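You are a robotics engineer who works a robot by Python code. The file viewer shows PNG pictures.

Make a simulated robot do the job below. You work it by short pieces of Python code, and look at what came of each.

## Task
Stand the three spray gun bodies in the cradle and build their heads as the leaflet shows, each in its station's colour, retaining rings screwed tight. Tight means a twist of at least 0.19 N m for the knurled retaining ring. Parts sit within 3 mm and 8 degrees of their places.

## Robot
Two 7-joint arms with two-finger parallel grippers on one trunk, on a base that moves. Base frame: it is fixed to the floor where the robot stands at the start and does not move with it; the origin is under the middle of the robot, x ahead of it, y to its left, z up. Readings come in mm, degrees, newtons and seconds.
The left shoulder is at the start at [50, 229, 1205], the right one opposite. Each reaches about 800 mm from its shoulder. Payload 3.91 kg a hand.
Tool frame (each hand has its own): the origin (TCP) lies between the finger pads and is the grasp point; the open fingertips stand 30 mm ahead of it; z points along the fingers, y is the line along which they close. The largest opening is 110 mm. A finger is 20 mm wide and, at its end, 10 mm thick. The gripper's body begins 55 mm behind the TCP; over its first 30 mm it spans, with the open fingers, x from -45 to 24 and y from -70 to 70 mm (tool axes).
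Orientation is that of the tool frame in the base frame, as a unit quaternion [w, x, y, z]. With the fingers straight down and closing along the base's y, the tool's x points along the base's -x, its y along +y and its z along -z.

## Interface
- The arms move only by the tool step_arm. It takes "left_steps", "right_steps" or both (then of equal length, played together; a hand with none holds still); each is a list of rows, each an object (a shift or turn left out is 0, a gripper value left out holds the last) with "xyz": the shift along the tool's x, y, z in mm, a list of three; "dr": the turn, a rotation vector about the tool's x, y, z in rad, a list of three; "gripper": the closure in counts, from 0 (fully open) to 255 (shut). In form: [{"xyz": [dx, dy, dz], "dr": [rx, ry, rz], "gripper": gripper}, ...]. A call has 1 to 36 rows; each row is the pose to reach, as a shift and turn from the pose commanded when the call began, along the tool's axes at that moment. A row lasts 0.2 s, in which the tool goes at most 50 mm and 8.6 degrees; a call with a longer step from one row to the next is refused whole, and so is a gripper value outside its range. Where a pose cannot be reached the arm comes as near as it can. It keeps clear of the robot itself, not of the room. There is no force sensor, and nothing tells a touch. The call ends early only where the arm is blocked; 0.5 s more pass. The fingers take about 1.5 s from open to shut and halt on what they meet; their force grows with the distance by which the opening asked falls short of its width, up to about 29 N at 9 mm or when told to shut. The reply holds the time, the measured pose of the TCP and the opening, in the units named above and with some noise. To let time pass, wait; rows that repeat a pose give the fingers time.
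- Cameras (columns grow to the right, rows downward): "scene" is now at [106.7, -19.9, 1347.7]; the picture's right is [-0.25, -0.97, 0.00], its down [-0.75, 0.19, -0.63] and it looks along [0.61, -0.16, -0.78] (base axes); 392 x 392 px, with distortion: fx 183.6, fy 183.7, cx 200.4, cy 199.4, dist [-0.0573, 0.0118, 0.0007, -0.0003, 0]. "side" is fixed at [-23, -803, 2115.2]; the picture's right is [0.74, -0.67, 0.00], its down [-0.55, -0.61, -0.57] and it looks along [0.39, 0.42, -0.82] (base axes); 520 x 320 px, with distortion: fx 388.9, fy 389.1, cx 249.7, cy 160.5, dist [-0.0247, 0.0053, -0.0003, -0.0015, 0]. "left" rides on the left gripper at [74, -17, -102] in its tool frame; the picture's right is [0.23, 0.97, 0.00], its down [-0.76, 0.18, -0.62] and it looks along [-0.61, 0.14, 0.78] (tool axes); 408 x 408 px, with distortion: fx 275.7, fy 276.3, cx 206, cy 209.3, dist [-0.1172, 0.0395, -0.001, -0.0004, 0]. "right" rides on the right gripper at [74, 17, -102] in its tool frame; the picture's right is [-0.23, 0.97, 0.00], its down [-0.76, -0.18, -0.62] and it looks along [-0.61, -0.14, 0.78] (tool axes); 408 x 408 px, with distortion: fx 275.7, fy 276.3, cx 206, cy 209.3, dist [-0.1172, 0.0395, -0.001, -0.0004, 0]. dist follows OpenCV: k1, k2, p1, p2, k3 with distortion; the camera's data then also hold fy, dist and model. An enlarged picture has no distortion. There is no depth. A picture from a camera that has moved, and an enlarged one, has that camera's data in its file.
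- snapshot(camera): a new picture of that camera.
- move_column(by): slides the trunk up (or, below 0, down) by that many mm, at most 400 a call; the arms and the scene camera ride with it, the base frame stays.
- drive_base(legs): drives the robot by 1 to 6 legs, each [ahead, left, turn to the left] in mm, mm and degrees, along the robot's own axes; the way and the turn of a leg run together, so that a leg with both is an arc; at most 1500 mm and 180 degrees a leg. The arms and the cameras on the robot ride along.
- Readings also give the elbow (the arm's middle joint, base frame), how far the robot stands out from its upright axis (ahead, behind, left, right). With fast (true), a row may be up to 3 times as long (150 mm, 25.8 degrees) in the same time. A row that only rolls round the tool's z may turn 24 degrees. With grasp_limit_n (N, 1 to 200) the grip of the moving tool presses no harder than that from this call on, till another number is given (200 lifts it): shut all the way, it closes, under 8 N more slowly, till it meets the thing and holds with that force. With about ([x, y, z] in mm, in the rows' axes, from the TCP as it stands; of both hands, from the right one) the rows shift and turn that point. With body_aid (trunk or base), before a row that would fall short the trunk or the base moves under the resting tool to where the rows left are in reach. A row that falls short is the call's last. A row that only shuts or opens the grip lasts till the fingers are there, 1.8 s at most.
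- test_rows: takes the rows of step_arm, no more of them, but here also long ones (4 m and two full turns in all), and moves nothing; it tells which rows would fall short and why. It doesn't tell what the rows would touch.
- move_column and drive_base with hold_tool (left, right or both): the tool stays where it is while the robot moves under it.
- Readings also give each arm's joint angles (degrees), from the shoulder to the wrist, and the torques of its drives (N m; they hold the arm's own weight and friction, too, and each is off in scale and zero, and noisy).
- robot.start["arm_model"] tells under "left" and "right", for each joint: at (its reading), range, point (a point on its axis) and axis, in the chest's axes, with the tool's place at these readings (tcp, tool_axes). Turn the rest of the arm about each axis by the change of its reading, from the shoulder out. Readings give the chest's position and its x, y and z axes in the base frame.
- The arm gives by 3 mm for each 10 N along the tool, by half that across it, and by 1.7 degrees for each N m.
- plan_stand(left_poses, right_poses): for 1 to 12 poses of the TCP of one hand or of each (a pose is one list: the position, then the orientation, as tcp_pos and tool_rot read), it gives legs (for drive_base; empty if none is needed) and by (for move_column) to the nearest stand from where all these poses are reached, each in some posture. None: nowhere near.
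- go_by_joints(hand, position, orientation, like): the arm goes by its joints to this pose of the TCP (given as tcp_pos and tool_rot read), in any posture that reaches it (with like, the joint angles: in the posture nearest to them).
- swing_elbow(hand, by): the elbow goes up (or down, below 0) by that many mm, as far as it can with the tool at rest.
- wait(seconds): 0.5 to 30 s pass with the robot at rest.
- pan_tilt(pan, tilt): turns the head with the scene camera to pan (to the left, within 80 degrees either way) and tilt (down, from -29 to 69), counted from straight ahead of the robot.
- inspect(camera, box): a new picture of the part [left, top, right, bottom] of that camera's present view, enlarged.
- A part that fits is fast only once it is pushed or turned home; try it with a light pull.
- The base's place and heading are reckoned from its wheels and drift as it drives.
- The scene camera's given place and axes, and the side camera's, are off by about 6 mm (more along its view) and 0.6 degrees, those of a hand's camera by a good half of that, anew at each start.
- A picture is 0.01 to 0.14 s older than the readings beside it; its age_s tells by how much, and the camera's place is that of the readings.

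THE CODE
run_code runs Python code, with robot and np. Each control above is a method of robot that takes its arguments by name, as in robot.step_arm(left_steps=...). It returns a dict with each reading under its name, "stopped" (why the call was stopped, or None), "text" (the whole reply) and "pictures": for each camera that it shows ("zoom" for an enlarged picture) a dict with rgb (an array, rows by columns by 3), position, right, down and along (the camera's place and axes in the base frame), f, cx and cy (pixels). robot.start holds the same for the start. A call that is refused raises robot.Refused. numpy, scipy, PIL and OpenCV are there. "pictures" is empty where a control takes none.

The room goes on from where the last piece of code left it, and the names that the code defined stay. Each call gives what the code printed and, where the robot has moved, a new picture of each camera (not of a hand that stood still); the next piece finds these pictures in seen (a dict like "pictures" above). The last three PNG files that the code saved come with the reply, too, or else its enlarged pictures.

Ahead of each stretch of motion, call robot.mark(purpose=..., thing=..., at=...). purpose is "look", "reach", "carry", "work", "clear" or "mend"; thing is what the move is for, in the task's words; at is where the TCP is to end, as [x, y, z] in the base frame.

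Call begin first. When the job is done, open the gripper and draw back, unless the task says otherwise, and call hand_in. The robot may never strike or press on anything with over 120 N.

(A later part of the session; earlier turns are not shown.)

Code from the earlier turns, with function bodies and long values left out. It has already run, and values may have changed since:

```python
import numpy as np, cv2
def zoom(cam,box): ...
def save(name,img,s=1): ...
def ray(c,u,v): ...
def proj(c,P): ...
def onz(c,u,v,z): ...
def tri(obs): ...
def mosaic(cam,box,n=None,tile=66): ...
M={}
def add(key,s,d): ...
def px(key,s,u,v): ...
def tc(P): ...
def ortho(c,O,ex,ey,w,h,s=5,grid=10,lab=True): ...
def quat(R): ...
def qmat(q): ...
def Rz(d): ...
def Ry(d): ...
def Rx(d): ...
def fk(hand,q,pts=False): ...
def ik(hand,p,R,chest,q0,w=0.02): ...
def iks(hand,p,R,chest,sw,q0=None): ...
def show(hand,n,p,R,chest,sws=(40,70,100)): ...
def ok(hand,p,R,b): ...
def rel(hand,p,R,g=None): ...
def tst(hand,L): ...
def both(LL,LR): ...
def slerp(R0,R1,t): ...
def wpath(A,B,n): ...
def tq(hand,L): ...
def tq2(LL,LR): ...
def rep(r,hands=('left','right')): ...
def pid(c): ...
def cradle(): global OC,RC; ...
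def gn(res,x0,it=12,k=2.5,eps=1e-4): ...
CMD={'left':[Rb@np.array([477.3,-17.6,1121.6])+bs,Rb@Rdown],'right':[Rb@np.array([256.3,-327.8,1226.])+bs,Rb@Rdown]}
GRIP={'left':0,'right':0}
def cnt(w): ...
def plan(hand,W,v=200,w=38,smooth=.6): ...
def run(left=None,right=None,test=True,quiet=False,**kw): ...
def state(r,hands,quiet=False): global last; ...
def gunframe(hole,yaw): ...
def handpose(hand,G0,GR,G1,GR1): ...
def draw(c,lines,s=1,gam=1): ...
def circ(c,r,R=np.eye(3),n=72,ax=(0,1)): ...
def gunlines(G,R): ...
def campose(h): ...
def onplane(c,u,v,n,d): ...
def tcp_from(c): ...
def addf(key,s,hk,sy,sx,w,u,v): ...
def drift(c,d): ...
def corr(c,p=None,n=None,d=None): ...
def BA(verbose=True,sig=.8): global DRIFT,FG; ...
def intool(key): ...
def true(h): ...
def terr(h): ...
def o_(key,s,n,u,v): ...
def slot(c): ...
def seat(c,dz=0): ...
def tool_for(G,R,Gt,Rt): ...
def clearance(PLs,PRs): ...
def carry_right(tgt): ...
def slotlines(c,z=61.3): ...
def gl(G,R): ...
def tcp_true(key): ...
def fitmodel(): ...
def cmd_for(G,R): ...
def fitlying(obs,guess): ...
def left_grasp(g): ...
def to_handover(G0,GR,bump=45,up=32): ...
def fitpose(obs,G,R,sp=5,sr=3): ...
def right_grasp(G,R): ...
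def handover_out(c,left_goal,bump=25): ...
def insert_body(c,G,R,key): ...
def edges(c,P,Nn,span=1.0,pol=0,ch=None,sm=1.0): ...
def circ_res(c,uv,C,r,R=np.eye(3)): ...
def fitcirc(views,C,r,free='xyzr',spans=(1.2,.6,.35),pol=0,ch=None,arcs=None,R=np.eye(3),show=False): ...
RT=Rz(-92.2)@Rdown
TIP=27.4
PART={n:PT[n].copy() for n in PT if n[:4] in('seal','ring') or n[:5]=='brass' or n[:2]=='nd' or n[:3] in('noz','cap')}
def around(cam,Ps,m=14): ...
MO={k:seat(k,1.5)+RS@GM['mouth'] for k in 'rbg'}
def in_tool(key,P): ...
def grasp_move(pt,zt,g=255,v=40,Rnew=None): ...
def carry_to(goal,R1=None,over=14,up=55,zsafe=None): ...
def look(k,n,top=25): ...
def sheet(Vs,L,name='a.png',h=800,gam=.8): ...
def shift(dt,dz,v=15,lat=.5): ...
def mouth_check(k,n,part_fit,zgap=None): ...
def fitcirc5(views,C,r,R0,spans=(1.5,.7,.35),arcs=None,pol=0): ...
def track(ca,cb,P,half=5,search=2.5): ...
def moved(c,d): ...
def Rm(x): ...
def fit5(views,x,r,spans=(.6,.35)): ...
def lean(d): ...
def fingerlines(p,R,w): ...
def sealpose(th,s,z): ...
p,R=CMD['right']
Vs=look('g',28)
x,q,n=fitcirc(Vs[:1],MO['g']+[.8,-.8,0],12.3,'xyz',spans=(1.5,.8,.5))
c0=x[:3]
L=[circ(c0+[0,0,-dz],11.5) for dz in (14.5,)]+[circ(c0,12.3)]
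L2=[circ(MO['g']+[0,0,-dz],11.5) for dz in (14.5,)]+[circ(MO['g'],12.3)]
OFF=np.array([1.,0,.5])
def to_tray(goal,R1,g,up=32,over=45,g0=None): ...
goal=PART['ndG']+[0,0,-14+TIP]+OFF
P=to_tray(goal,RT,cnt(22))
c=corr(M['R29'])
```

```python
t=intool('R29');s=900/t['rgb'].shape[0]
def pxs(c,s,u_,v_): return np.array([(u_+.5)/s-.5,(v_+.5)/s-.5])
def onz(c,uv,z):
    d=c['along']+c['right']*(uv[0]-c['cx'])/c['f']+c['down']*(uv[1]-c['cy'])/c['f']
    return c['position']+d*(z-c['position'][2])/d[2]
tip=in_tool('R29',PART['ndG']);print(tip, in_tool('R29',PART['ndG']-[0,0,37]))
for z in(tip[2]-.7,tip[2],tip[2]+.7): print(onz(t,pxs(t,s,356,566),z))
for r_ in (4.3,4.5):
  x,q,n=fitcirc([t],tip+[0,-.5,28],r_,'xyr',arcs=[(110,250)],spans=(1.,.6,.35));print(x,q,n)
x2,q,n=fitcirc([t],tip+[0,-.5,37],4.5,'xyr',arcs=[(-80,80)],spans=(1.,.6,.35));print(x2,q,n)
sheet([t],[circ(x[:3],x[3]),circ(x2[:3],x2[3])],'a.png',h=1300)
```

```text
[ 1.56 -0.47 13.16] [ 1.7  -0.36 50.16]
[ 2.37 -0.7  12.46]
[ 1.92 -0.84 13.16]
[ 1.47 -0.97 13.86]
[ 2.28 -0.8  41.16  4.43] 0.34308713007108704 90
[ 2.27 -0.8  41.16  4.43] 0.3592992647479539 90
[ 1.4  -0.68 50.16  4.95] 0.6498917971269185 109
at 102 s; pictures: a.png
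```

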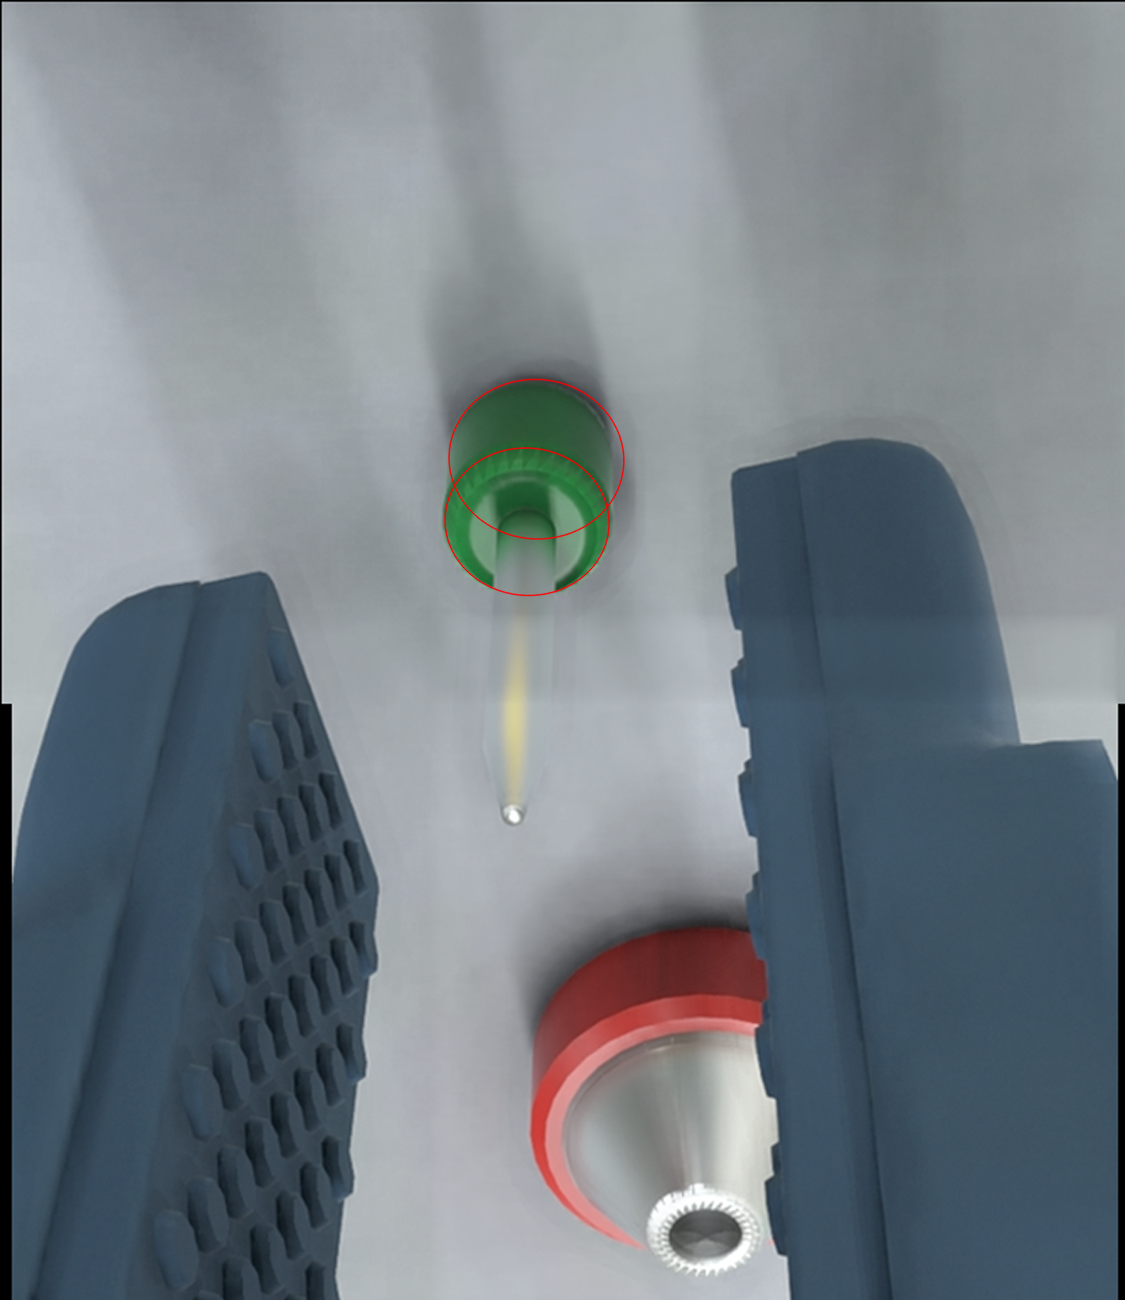

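```python
def nudge_shut(dt,g=255):
    p,R=CMD['right'];goal=p+R@np.array(dt,float)
    return [(goal,R,GRIP['right']),(goal,R,g)]
run(right=nudge_shut([1.5,-.9,1.3]),grasp_limit_n=12);terr('right')
M['R30']=around('right',[PART['ndG']+d for d in([12,12,5],[-12,-12,5],[12,12,-40],[-12,-12,-40],[-12,12,-40],[12,-12,5])],4)
t=intool('R30')
x,q,n=fitcirc([t],[.5,0,39.9],4.43,'xy',arcs=[(-100,100)],spans=(1.,.6,.35));print(x,q,n)
sheet([t,t],([],[circ(x[:3],x[3])]),'a.png',h=900)
```

```text
t 102.8 right cmd [ 539.41 -533.3   915.46] err [-0.71 -1.3   1.24] [ 0.08 -0.08 -0.07] w 1.7 q [ 72  86 -90 114 -99  74 -59] elb [278.8, -656.0, 1192.2] tq [5.78, 4.35, 5.22, 0.37, 0.15, -0.06, -0.01] chest z 1203.4
right cam err [-0.99 -0.49  0.4 ] [ 0.11  0.01 -0.02]
[ 0.64 -0.03 39.9   4.43] 0.7004378527266397 74
at 103 s; pictures: scene, right, side, a.png
```

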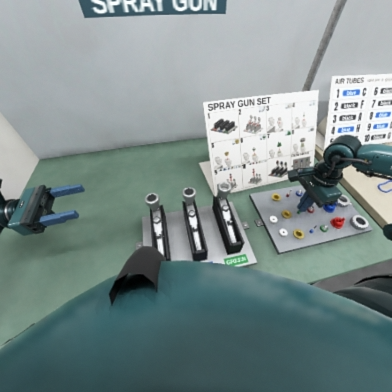

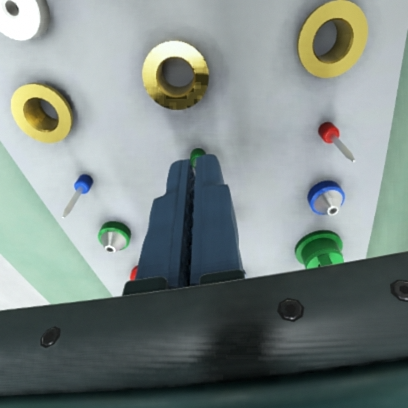

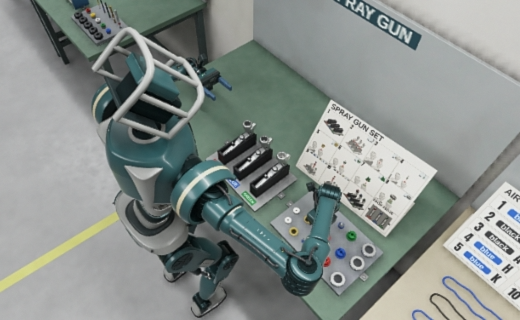

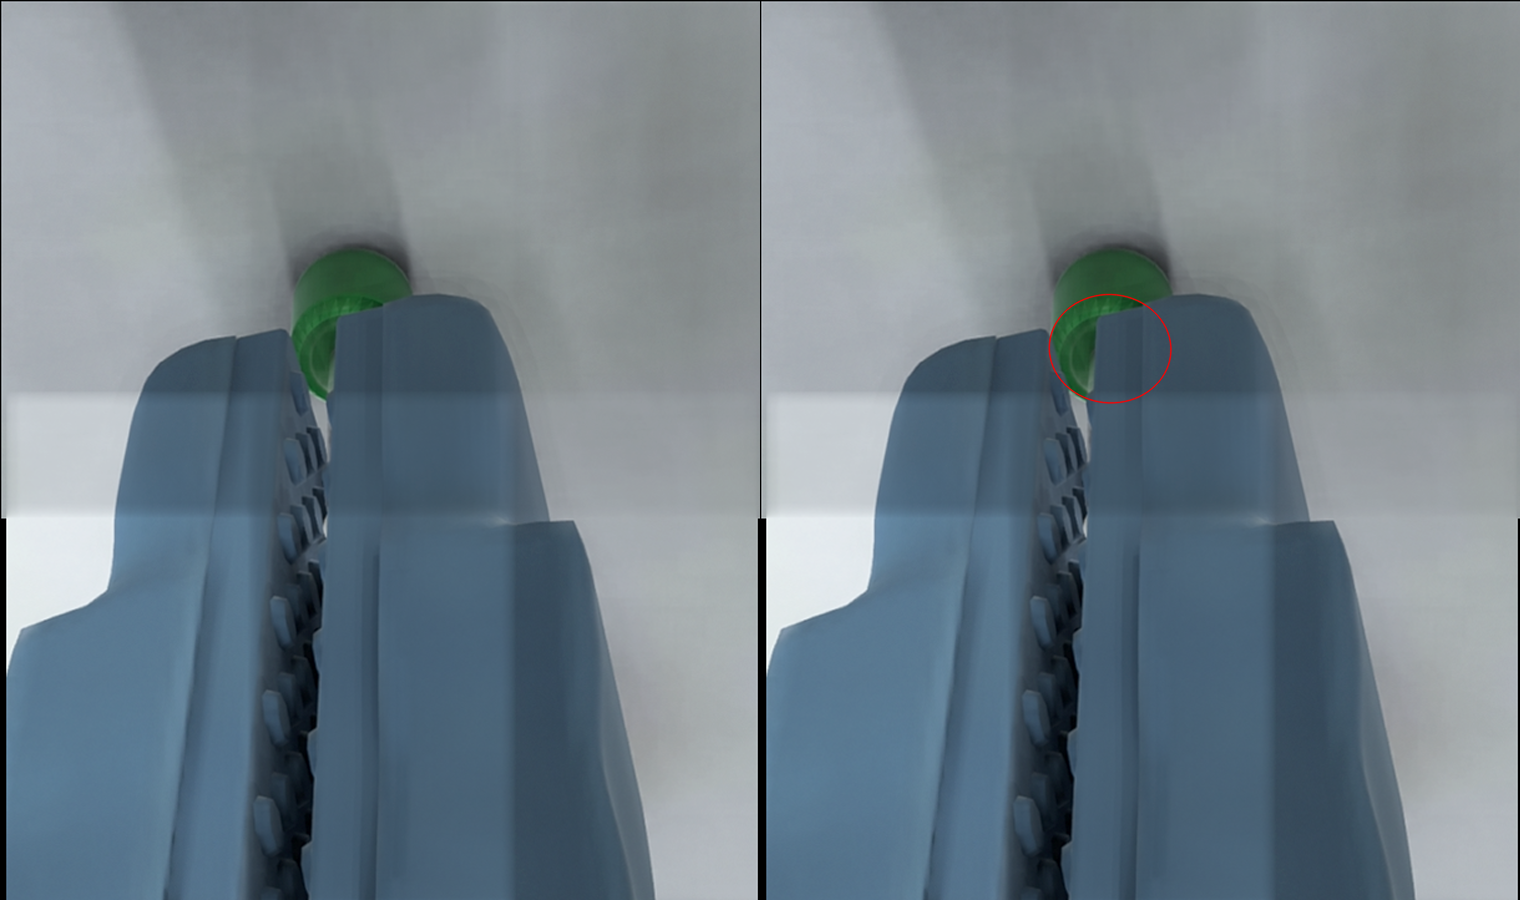

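```python
goal=MO['g']+[.5,-.5,61]+OFF
robot.mark(purpose='carry',thing='green needle',at=list(map(float,MO['g']+[0,0,32])))
run(right=carry_to(goal,RT,over=10));terr('right')
Vs=look('g',31,top=36)
sheet(Vs,[],'a.png',h=640)
```

```text
t 105.9 right cmd [ 600.71 -286.81 1058.53] err [ 0.49 -0.29 -0.33] [ 0.08 -0.08 -0.07] w 1.8 q [ 92  46 -84 114 -86  96 -20] elb [473.3, -554.0, 1213.6] tq [10.6, 1.29, 5.64, -0.55, -0.03, -0.1, -0.01] chest z 1203.4
right cam err [ 0.24  0.19 -1.37] [ 0.19  0.02 -0.07]
at 106 s; pictures: scene, right, side, a.png
```

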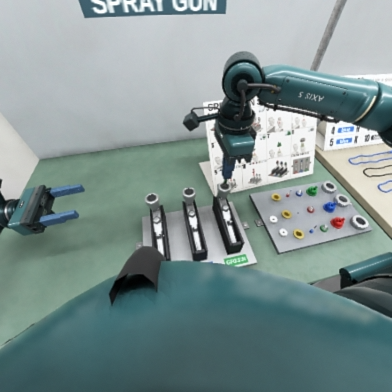

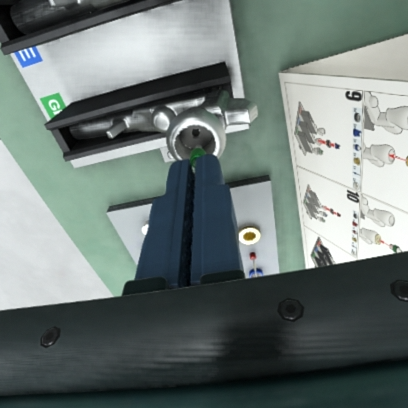

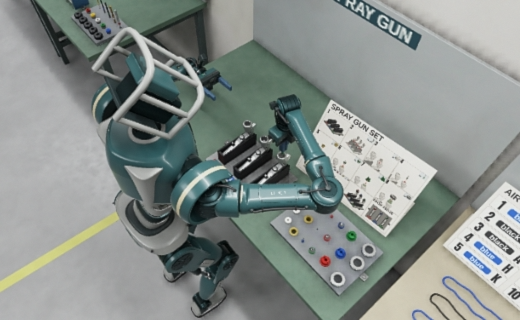

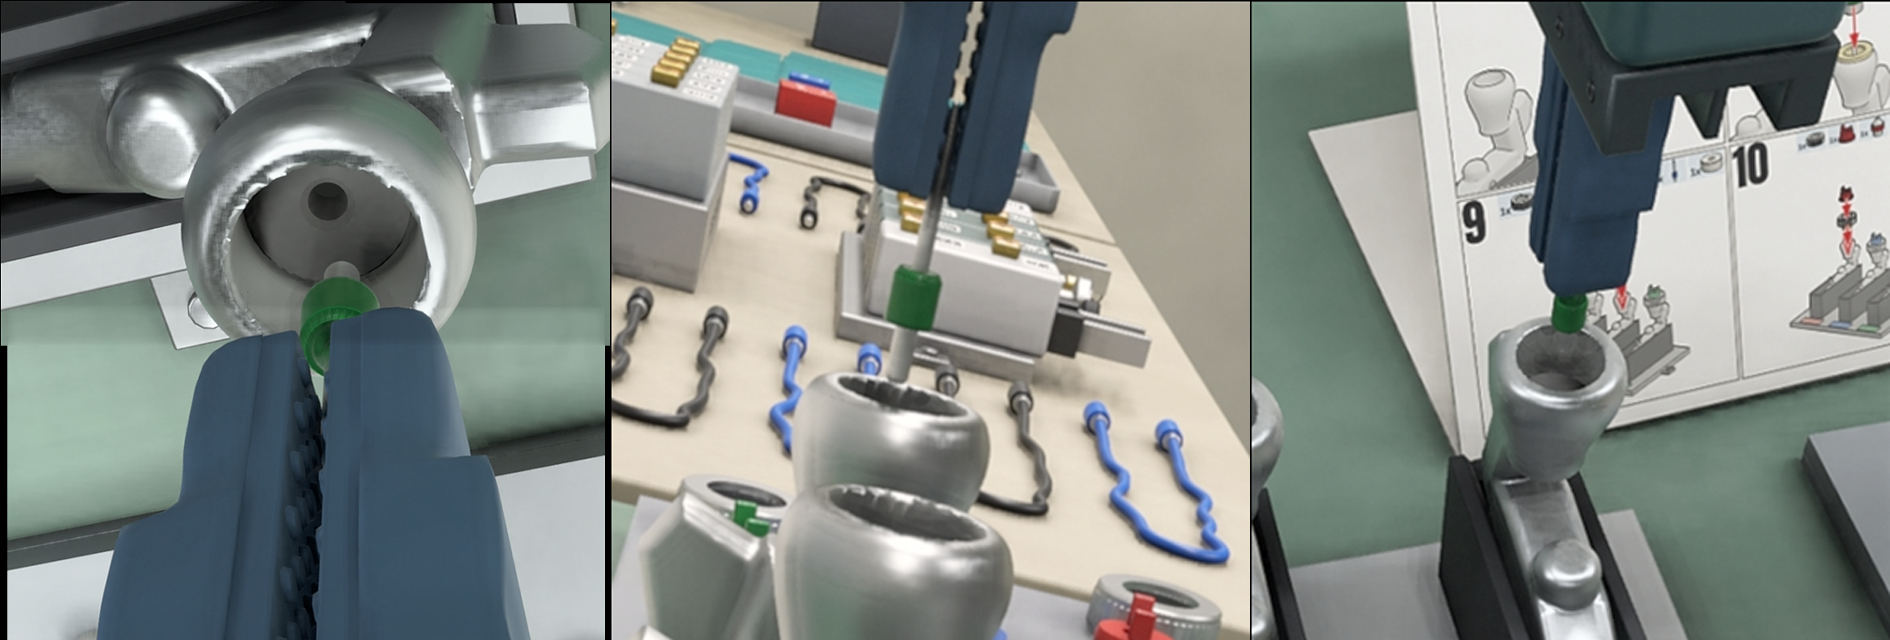

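```python
t=intool('R31');pt,Rt=tcp_true('R31');m=in_tool('R31',MO['g']);print('tcp',pt,'mouth in tool',m)
def crop(c,P,half):
    uv=proj(c,[P])[0];h=int(half*c['f']/np.linalg.norm(np.array(P)-c['position']));x0=max(0,int(uv[0])-h);y0=max(0,int(uv[1])-h)
    e=dict(c);e['rgb']=c['rgb'][y0:y0+2*h,x0:x0+2*h];e['cx']=c['cx']-x0;e['cy']=c['cy']-y0;return e
xm,q,n=fitcirc([t],m,12.3,'xy',arcs=[(-120,120)],spans=(1.2,.7,.4));print('mouth',xm,q,n)
for dz in(15,17):
    hz=m[2]+dz;s=640/t['rgb'].shape[0];h0=onz(t,pxs(t,s,327,201),hz+1)
    xh,q,n=fitcirc([t],h0,2.4,'xyr',spans=(.8,.5,.35));print('hole',xh,q,n)
xe,q,n=fitcirc([t],[.6,0,58],2,'xy',arcs=[(-80,80)],spans=(1,.5,.35));print('end',xe,q,n)
xc,q,n=fitcirc([t],[.6,0,39.9],4.43,'xy',arcs=[(-100,100)],spans=(1.,.6,.35));print('collar',xc,q,n)
xs,q,n=fitcirc([t],xh[:3]-[0,0,.5],11.5,'xyz',arcs=[(100,260)],spans=(1.2,.6,.35));print('seal',xs,q,n)
cc=crop(t,m+[0,0,8],20)
cl=crop(Vs[1],MO['g']+[0,0,20],36)
nd=[[pt+Rt@np.array([.6,0,z])+[dx,0,0] for dx in(-5,5)] for z in(11.9,27.4,39.9,48.9,58)]
sheet([cc,cl],([circ(xm[:3],12.3),circ(xh[:3],xh[3]),circ(xe[:3],2),circ(xs[:3],11.5),circ(xc[:3],4.43)],nd+[circ(MO['g'],12.3)]),'a.png',h=950,gam=.6)
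```

```text
tcp [ 600.95 -286.62 1057.16] mouth in tool [ 0.04 -1.73 60.13]
mouth [ 1.26 -1.26 60.13 12.3 ] 1.002328404838448 106
hole [ 2.33 -1.66 76.13  2.62] 0.15367011465161803 120
hole [ 1.53 -1.91 78.13  2.65] 0.18090318215431972 120
end [ 0.05 -0.11 58.    2.  ] 0.4881228472709489 120
collar [ 0.62 -0.01 39.9   4.43] 0.5875021065652749 85
seal [ 1.18 -1.97 78.54 11.5 ] 0.7645121580750948 95
at 106 s; pictures: a.png
```

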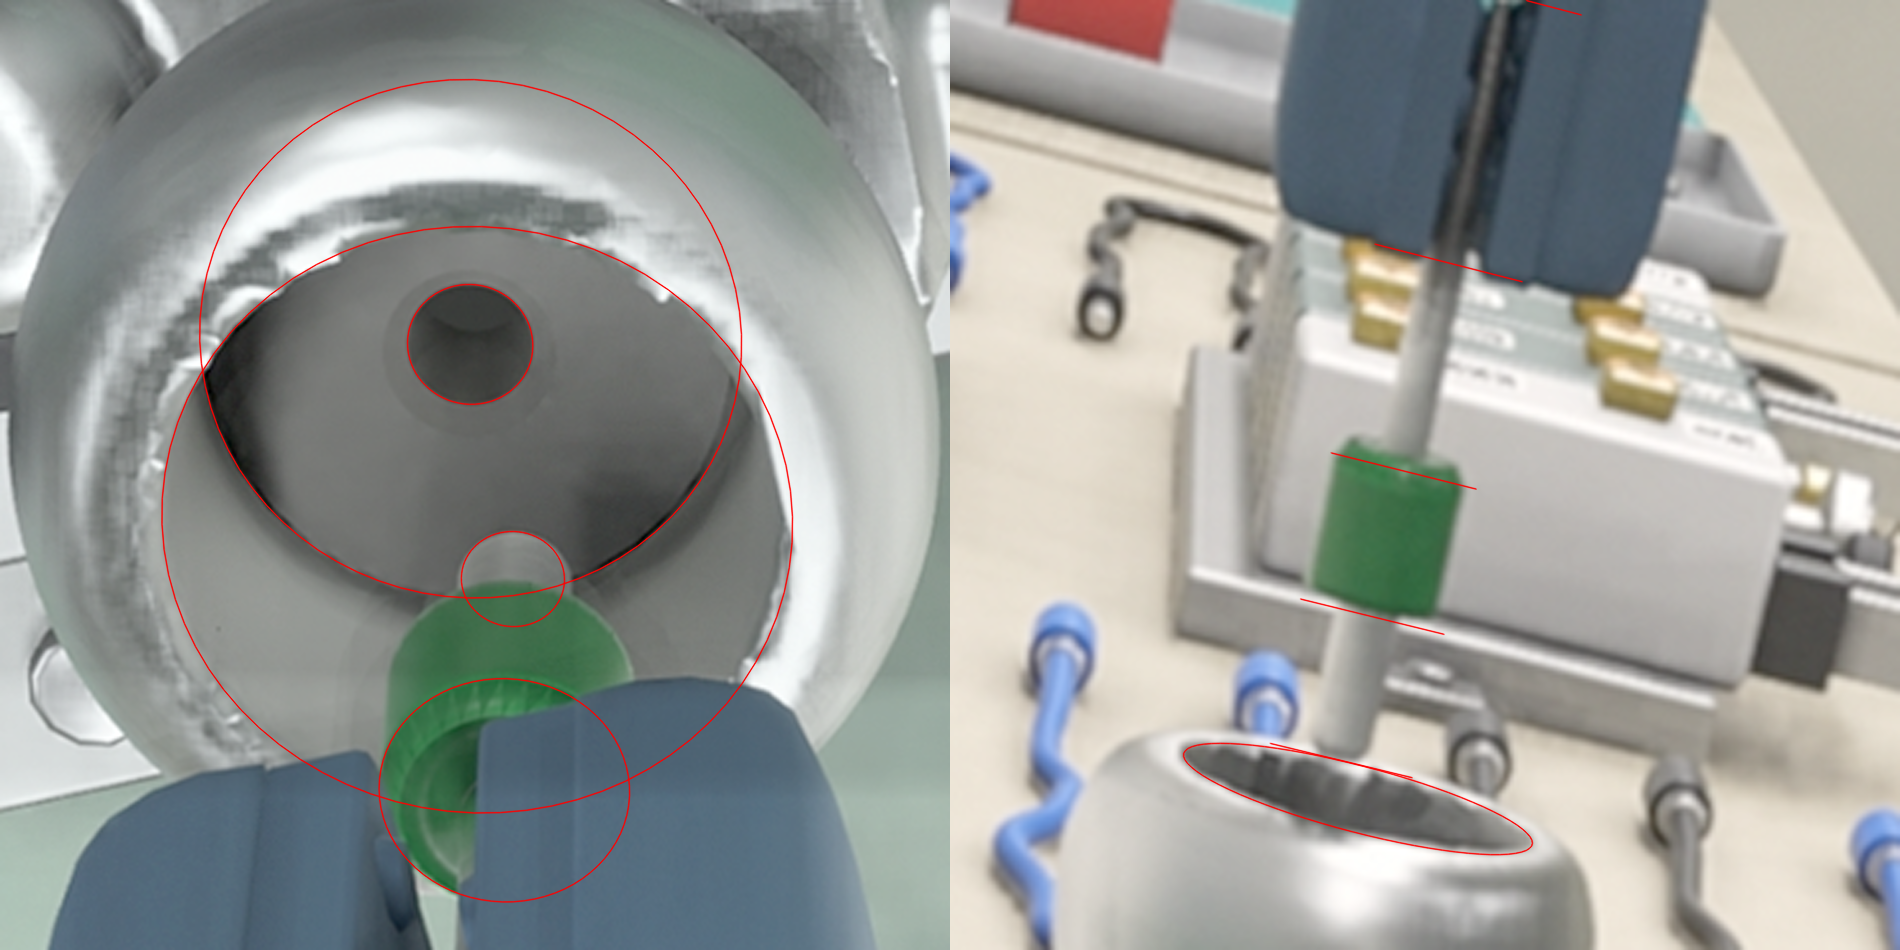

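```python
run(right=shift([.9,-1.7],27.6,v=28,lat=.3));terr('right')
Vs=look('g',32,top=30)
sheet(Vs,[],'a.png',h=640,gam=.6)
```

```text
t 107.7 right cmd [ 599.04 -285.85 1030.93] err [-1.44 -0.55  0.87] [ 0.08 -0.08 -0.07] w 1.8 q [ 89  46 -85 115 -89  94 -19] elb [469.3, -558.7, 1199.8] tq [10.35, 1.43, 5.26, -0.14, 0.03, -0.03, 0.0] chest z 1203.4
right cam err [-0.7  -0.61  0.44] [0.19 0.03 0.02]
at 108 s; pictures: scene, right, side, a.png
```

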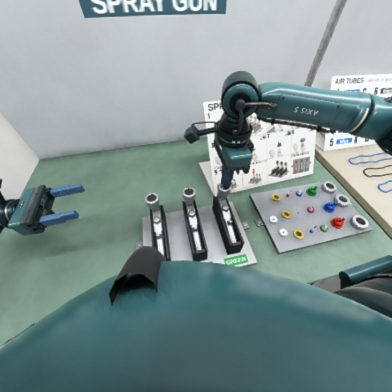

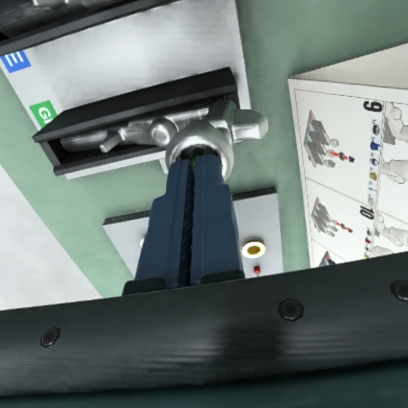

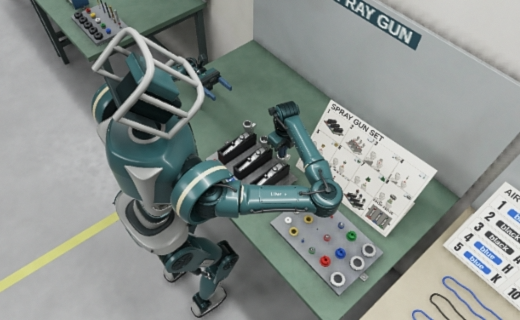

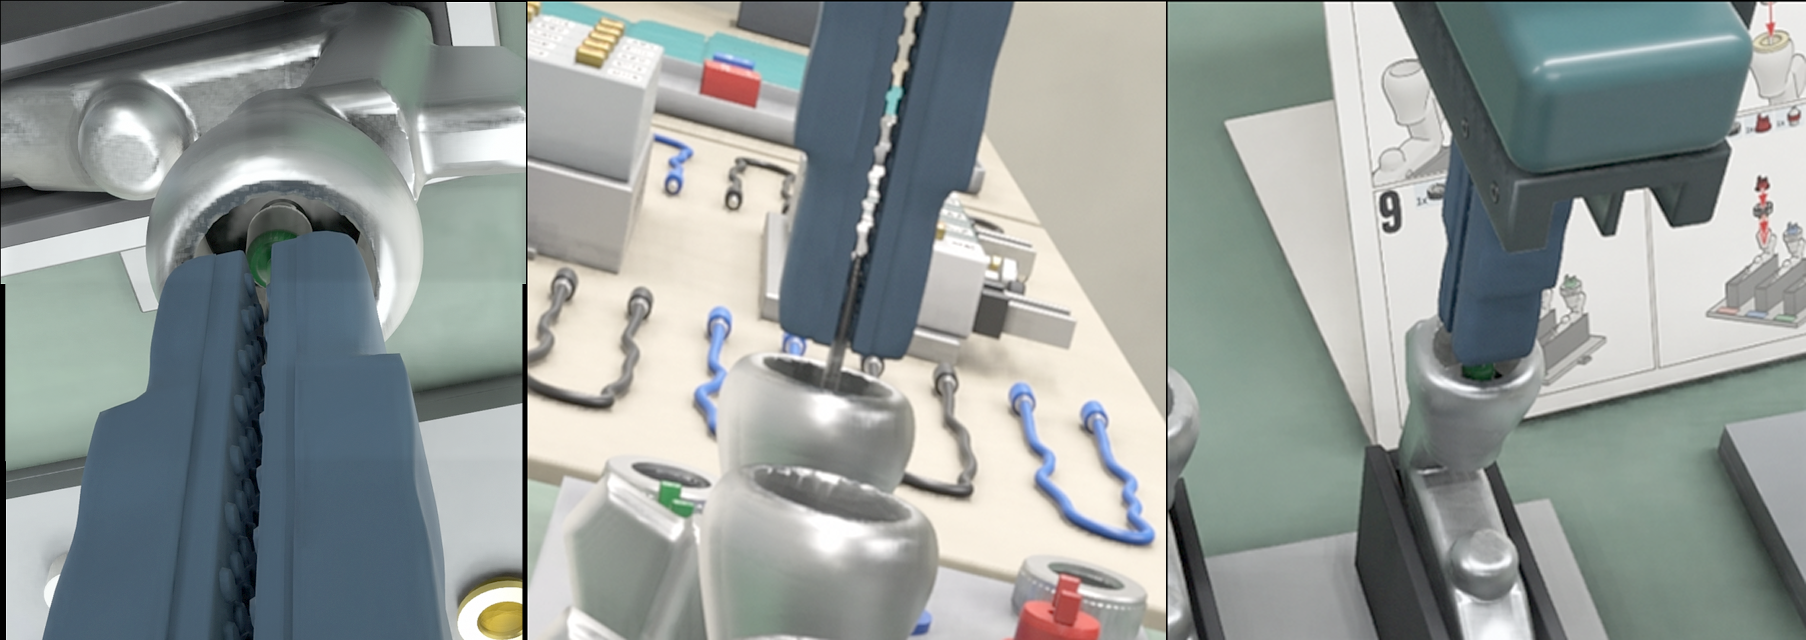

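```python
t=intool('R32');xc,q,n=fitcirc([t],[.6,0,39.9],4.43,'xy',arcs=[(-100,100)],spans=(1.,.6,.35));print('collar',xc,q,n)
assert np.linalg.norm(xc[:2]-[.6,0])<.8
p,R=CMD['right']
robot.mark(purpose='clear',thing='green needle',at=list(map(float,p+[0,0,32])))
run(right=[(p,R,cnt(16))],grasp_limit_n=200)
Vs=look('g',33,top=30)
sheet(Vs,[],'a.png',h=640,gam=.6)
```

```text
collar [ 0.98  0.19 39.9   4.43] 0.4560475210466282 91
t 108.2 right cmd [ 599.04 -285.85 1030.93] err [-1.54 -0.75  0.77] [ 0.08 -0.08 -0.07] w 16.3 q [ 89  46 -85 115 -89  94 -19] elb [469.1, -558.3, 1202.7] tq [10.65, 0.55, 5.49, -0.21, 0.08, 0.0, 0.03] chest z 1203.4
at 108 s; pictures: scene, right, side, a.png
```

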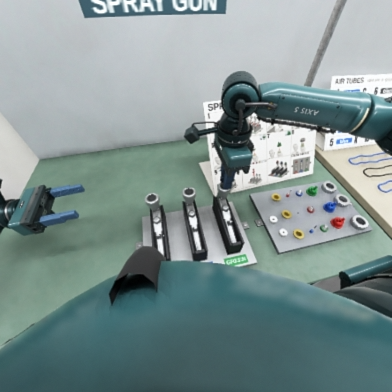

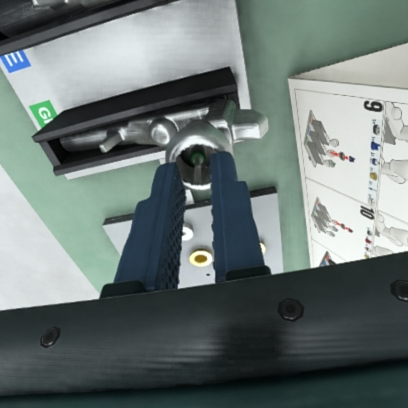

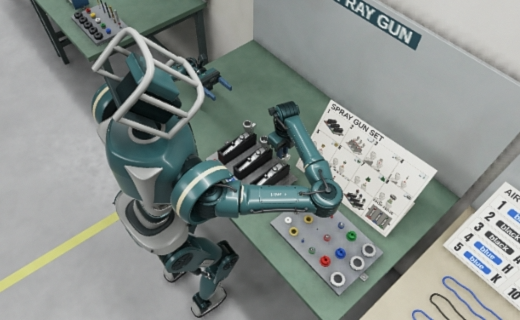

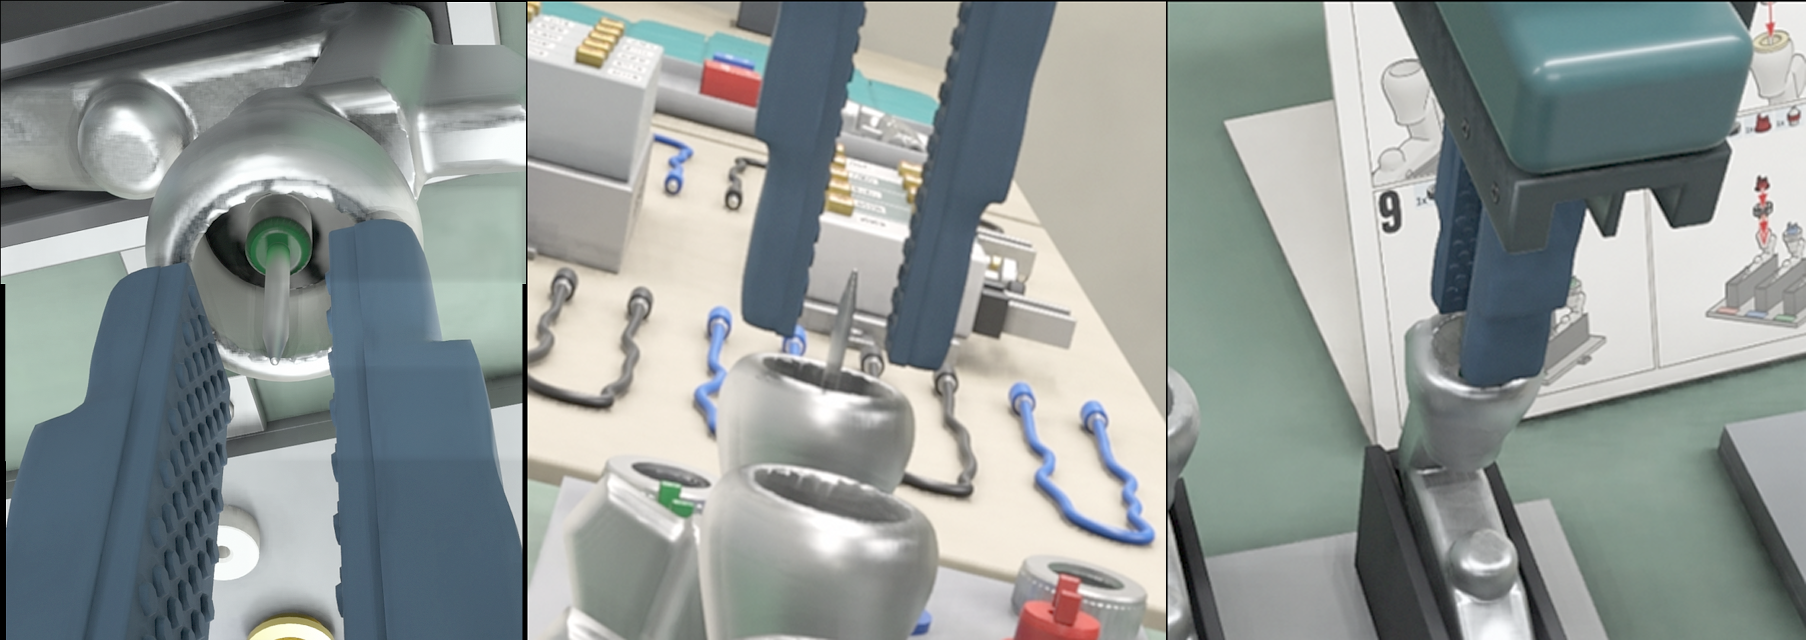

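```python
def rayp(c,uv):
    d=c['along']+c['right']*(uv[0]-c['cx'])/c['f']+c['down']*(uv[1]-c['cy'])/c['f'];return c['position'],d/np.linalg.norm(d)
def tri2(rs):
    A=sum(np.eye(3)-np.outer(d,d) for o,d in rs);b=sum((np.eye(3)-np.outer(d,d))@o for o,d in rs);return np.linalg.solve(A,b)
def spx(Vs,h,i,u_,v_):
    x0=sum(int(round(c['rgb'].shape[1]*h/c['rgb'].shape[0])) for c in Vs[:i]);c=Vs[i]
    return pxs(c,h/c['rgb'].shape[0],u_-x0,v_)
T=tri2([rayp(Vs[0],spx(Vs,640,0,274,360)),rayp(Vs[1],spx(Vs,640,1,855,269))]);print(T,T-MO['g'])
goal=PART['brass3']+[0,0,-5.5+TIP]+OFF
robot.mark(purpose='reach',thing='brass seat',at=list(map(float,goal)))
P=to_tray(goal,RT,cnt(44),up=22,over=42);print(len(P))
run(right=P);terr('right')
def pview(n,P,r=18,zs=(3,-12)):
    M['R%d'%n]=around('right',[P+[a,b,z] for a in(-r,r) for b in(-r,r) for z in zs],4);return intool('R%d'%n)
t=pview(34,PART['brass3']);e=in_tool('R34',PART['brass3']);print(e)
x,q,n=fitcirc([t],e,15.4,'xyz',spans=(1.5,.7,.35));print(x,q,n)
sheet([t,t],([],[circ(x[:3],x[3])]),'a.png',h=800)
```

```text
[ 598.5  -285.72 1015.81] [-0.71  0.59 18.78]
13
t 111.2 right cmd [ 613.77 -492.58  896.73] err [-0.27 -0.72  0.47] [ 0.08 -0.08 -0.07] w 44.0 q [  72   70  -90  102 -100   75  -55] elb [360.0, -631.4, 1169.8] tq [8.45, 4.29, 5.4, 0.78, 0.0, -0.1, 0.08] chest z 1206.7
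right cam err [-1.21 -1.53 -0.29] [ 0.1  -0.07 -0.03]
[ 1.49  0.12 22.12]
[ 1.46  0.1  21.14 15.4 ] 0.3074241423631521 120
at 111 s; pictures: scene, right, side, a.png
```

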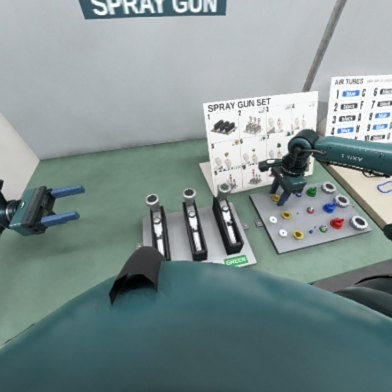

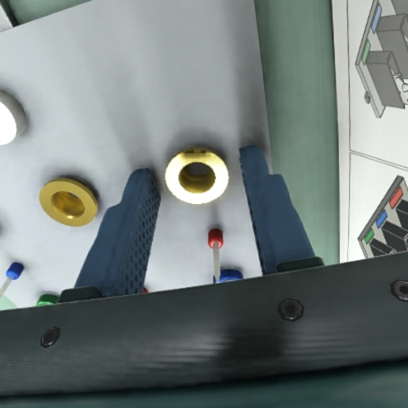

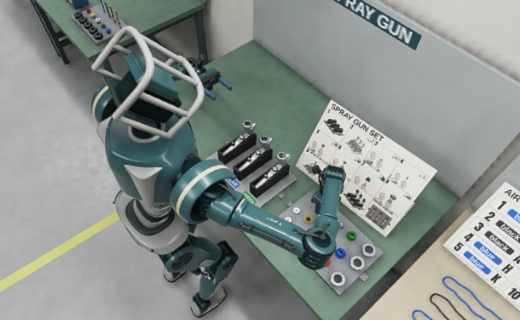

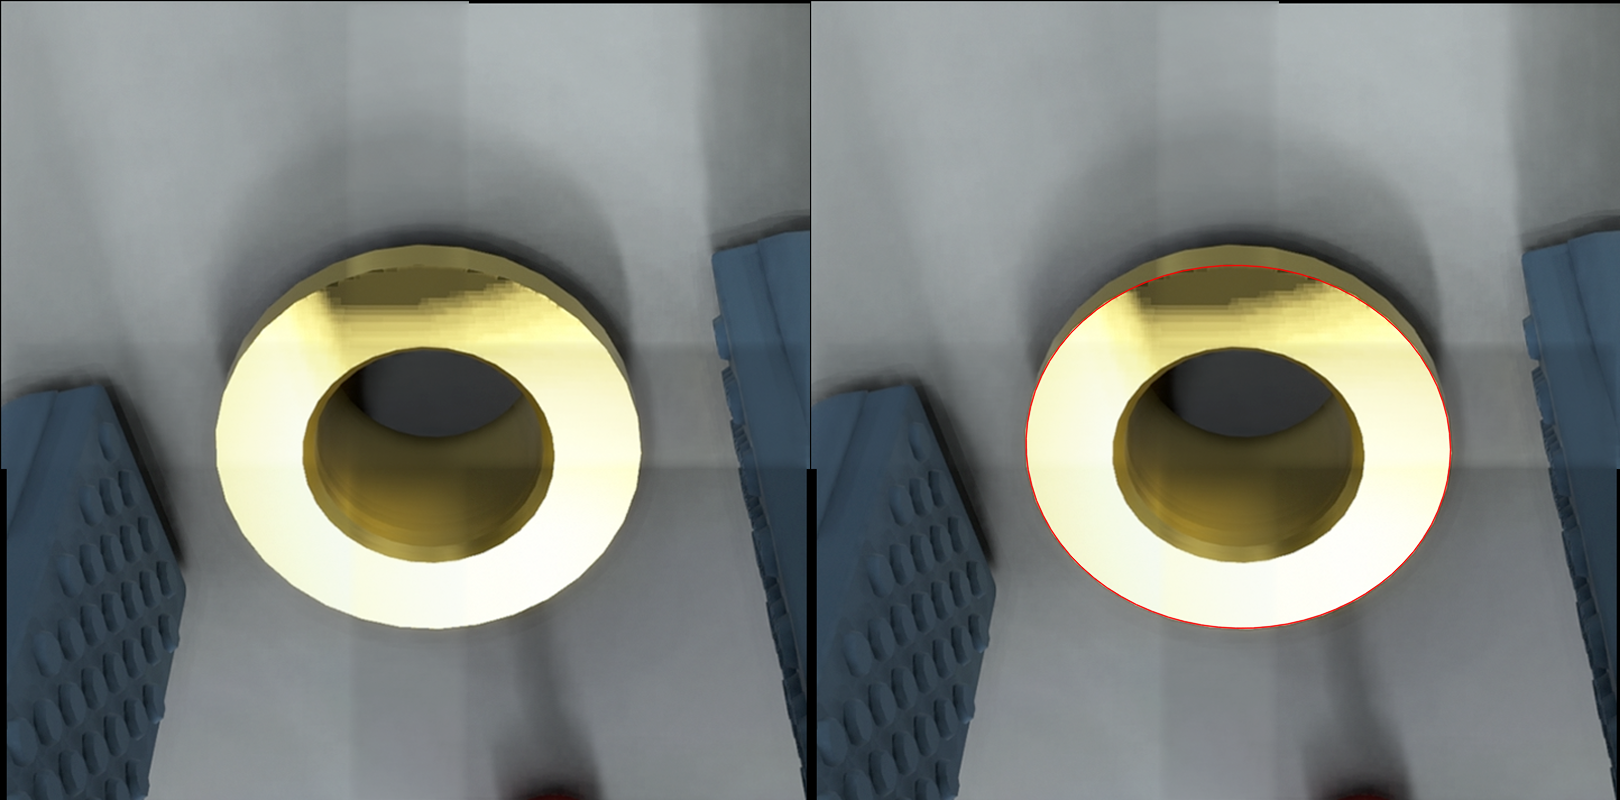

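```python
x,q,n=fitcirc([t],e,15.5,'xyz',spans=(1.5,.7,.35));print(x,q,n)
xi,q,n=fitcirc([t],x[:3],9.1,'r',spans=(.5,.35));print(xi,q,n)
xi2,q,n=fitcirc([t],x[:3]+[0,0,1],8.2,'zr',arcs=[(90,270)],spans=(.4,.3));print(xi2,q,n)
xb,q,n=fitcirc([t],x[:3]+[0,0,17],xi2[3],'z',arcs=[(140,220)],spans=(1.5,.8,.5));print(xb,q,n)
p,R=CMD['right'];run(right=[(p,R,255)])
t=pview(35,PART['brass3'])
x,q,n=fitcirc([t],x[:3],15.5,'xyz',spans=(1.,.6,.35));print(x,q,n)
x5,R_,q=fit5([t],np.r_[x[:3],0,0],15.5);print(x5,q)
sheet([t,t],([],[circ(x[:3],x[3]),circ(xb[:3],xb[3])]),'a.png',h=800)
```

```text
[ 1.   -0.03 21.9  15.5 ] 0.30437576472594896 120
[ 1.   -0.03 21.9   9.22] 0.2744898407972692 120
[ 1.   -0.03 22.88  8.41] 0.26734764845896225 117
[ 1.   -0.03 38.95  8.41] 0.20876322818755208 120
t 112.0 right cmd [ 613.77 -492.58  896.73] err [-0.47 -0.72  0.37] [ 0.08 -0.08 -0.07] w 29.5 q [  72   70  -90  102 -100   75  -55] elb [360.0, -631.4, 1169.8] tq [8.79, 3.93, 5.49, 0.6, 0.06, -0.05, 0.03] chest z 1206.7
[ 1.04 -0.23 21.84 15.5 ] 0.3454838938757938 111
[ 0.97 -0.25 21.97  0.12 -0.16] 0.3269346687412342
at 112 s; pictures: scene, right, side, a.png
```

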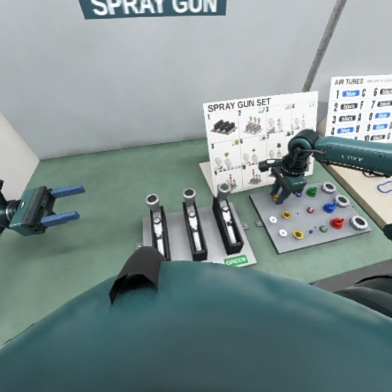

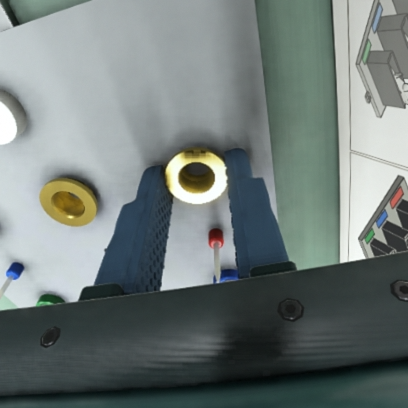

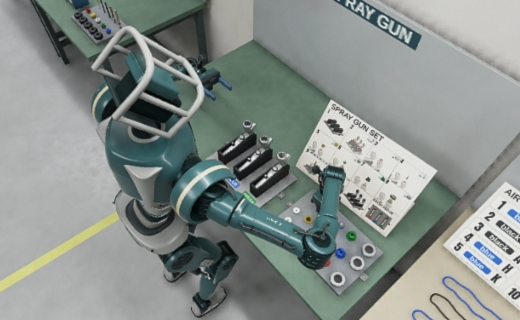

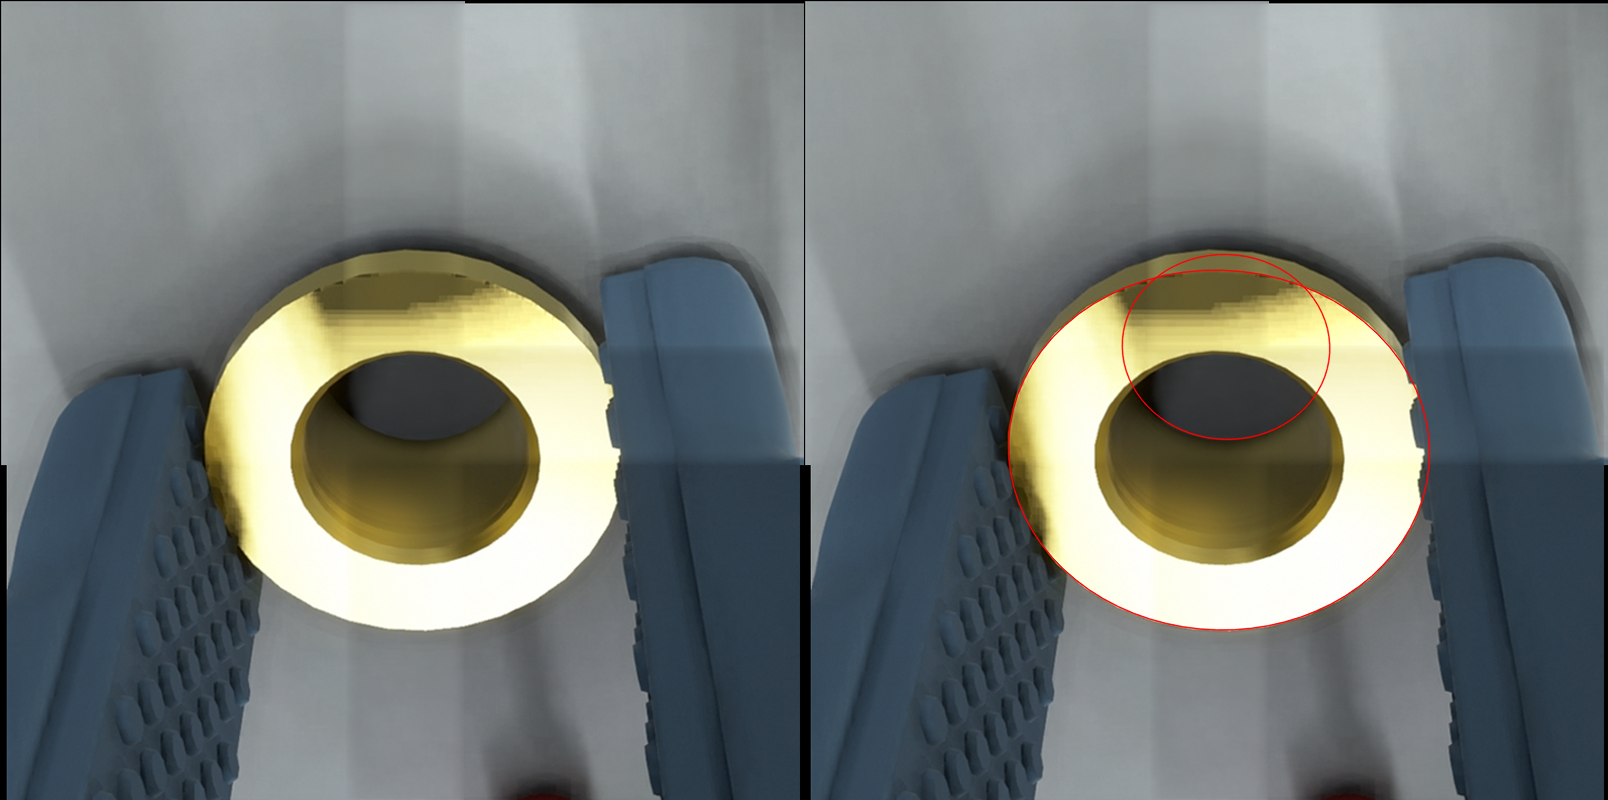

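```python
goal=np.array([599.6,-285.8,997.03+4+38.95+.5])
robot.mark(purpose='carry',thing='brass seat',at=list(map(float,MO['g']+[0,0,29])))
P=carry_to(goal,RT,over=28)
for p,R,g in P: print(np.round(p-[MO['g'][0],MO['g'][1],997+39],1),end=' ')
print()
run(right=P);terr('right')
Vs=look('g',36,top=28)
sheet(Vs,[],'a.png',h=640,gam=.7)
```

```text
[  14.6 -206.3 -136.5] [  14.6 -206.2 -128.5] [  14.5 -204.5 -110.6] [  13.9 -194.3  -87.2] [  12.4 -173.6  -61.6] [  10.3 -145.4  -38. ] [   8.2 -116.5  -14.6] [  6.1 -87.8   8.4] [  4.1 -60.   24.6] [  2.4 -33.5  32. ] [  1.2 -12.7  31. ] [ 0.5 -1.6 26.3] [ 0.4  0.5 18.8] [ 0.4  0.5 11. ] [0.4 0.5 6.2] [0.4 0.5 4.5] 
t 115.5 right cmd [ 599.6  -285.8  1040.48] err [-1.4  -1.4   0.02] [ 0.08 -0.08 -0.07] w 29.5 q [ 89  46 -84 114 -88  95 -19] elb [470.6, -558.8, 1203.9] tq [10.53, 1.1, 5.39, -0.33, 0.01, -0.09, 0.03] chest z 1205.5
right cam err [-1.84 -0.87  0.87] [ 0.28  0.01 -0.07]
at 115 s; pictures: scene, right, side, a.png
```

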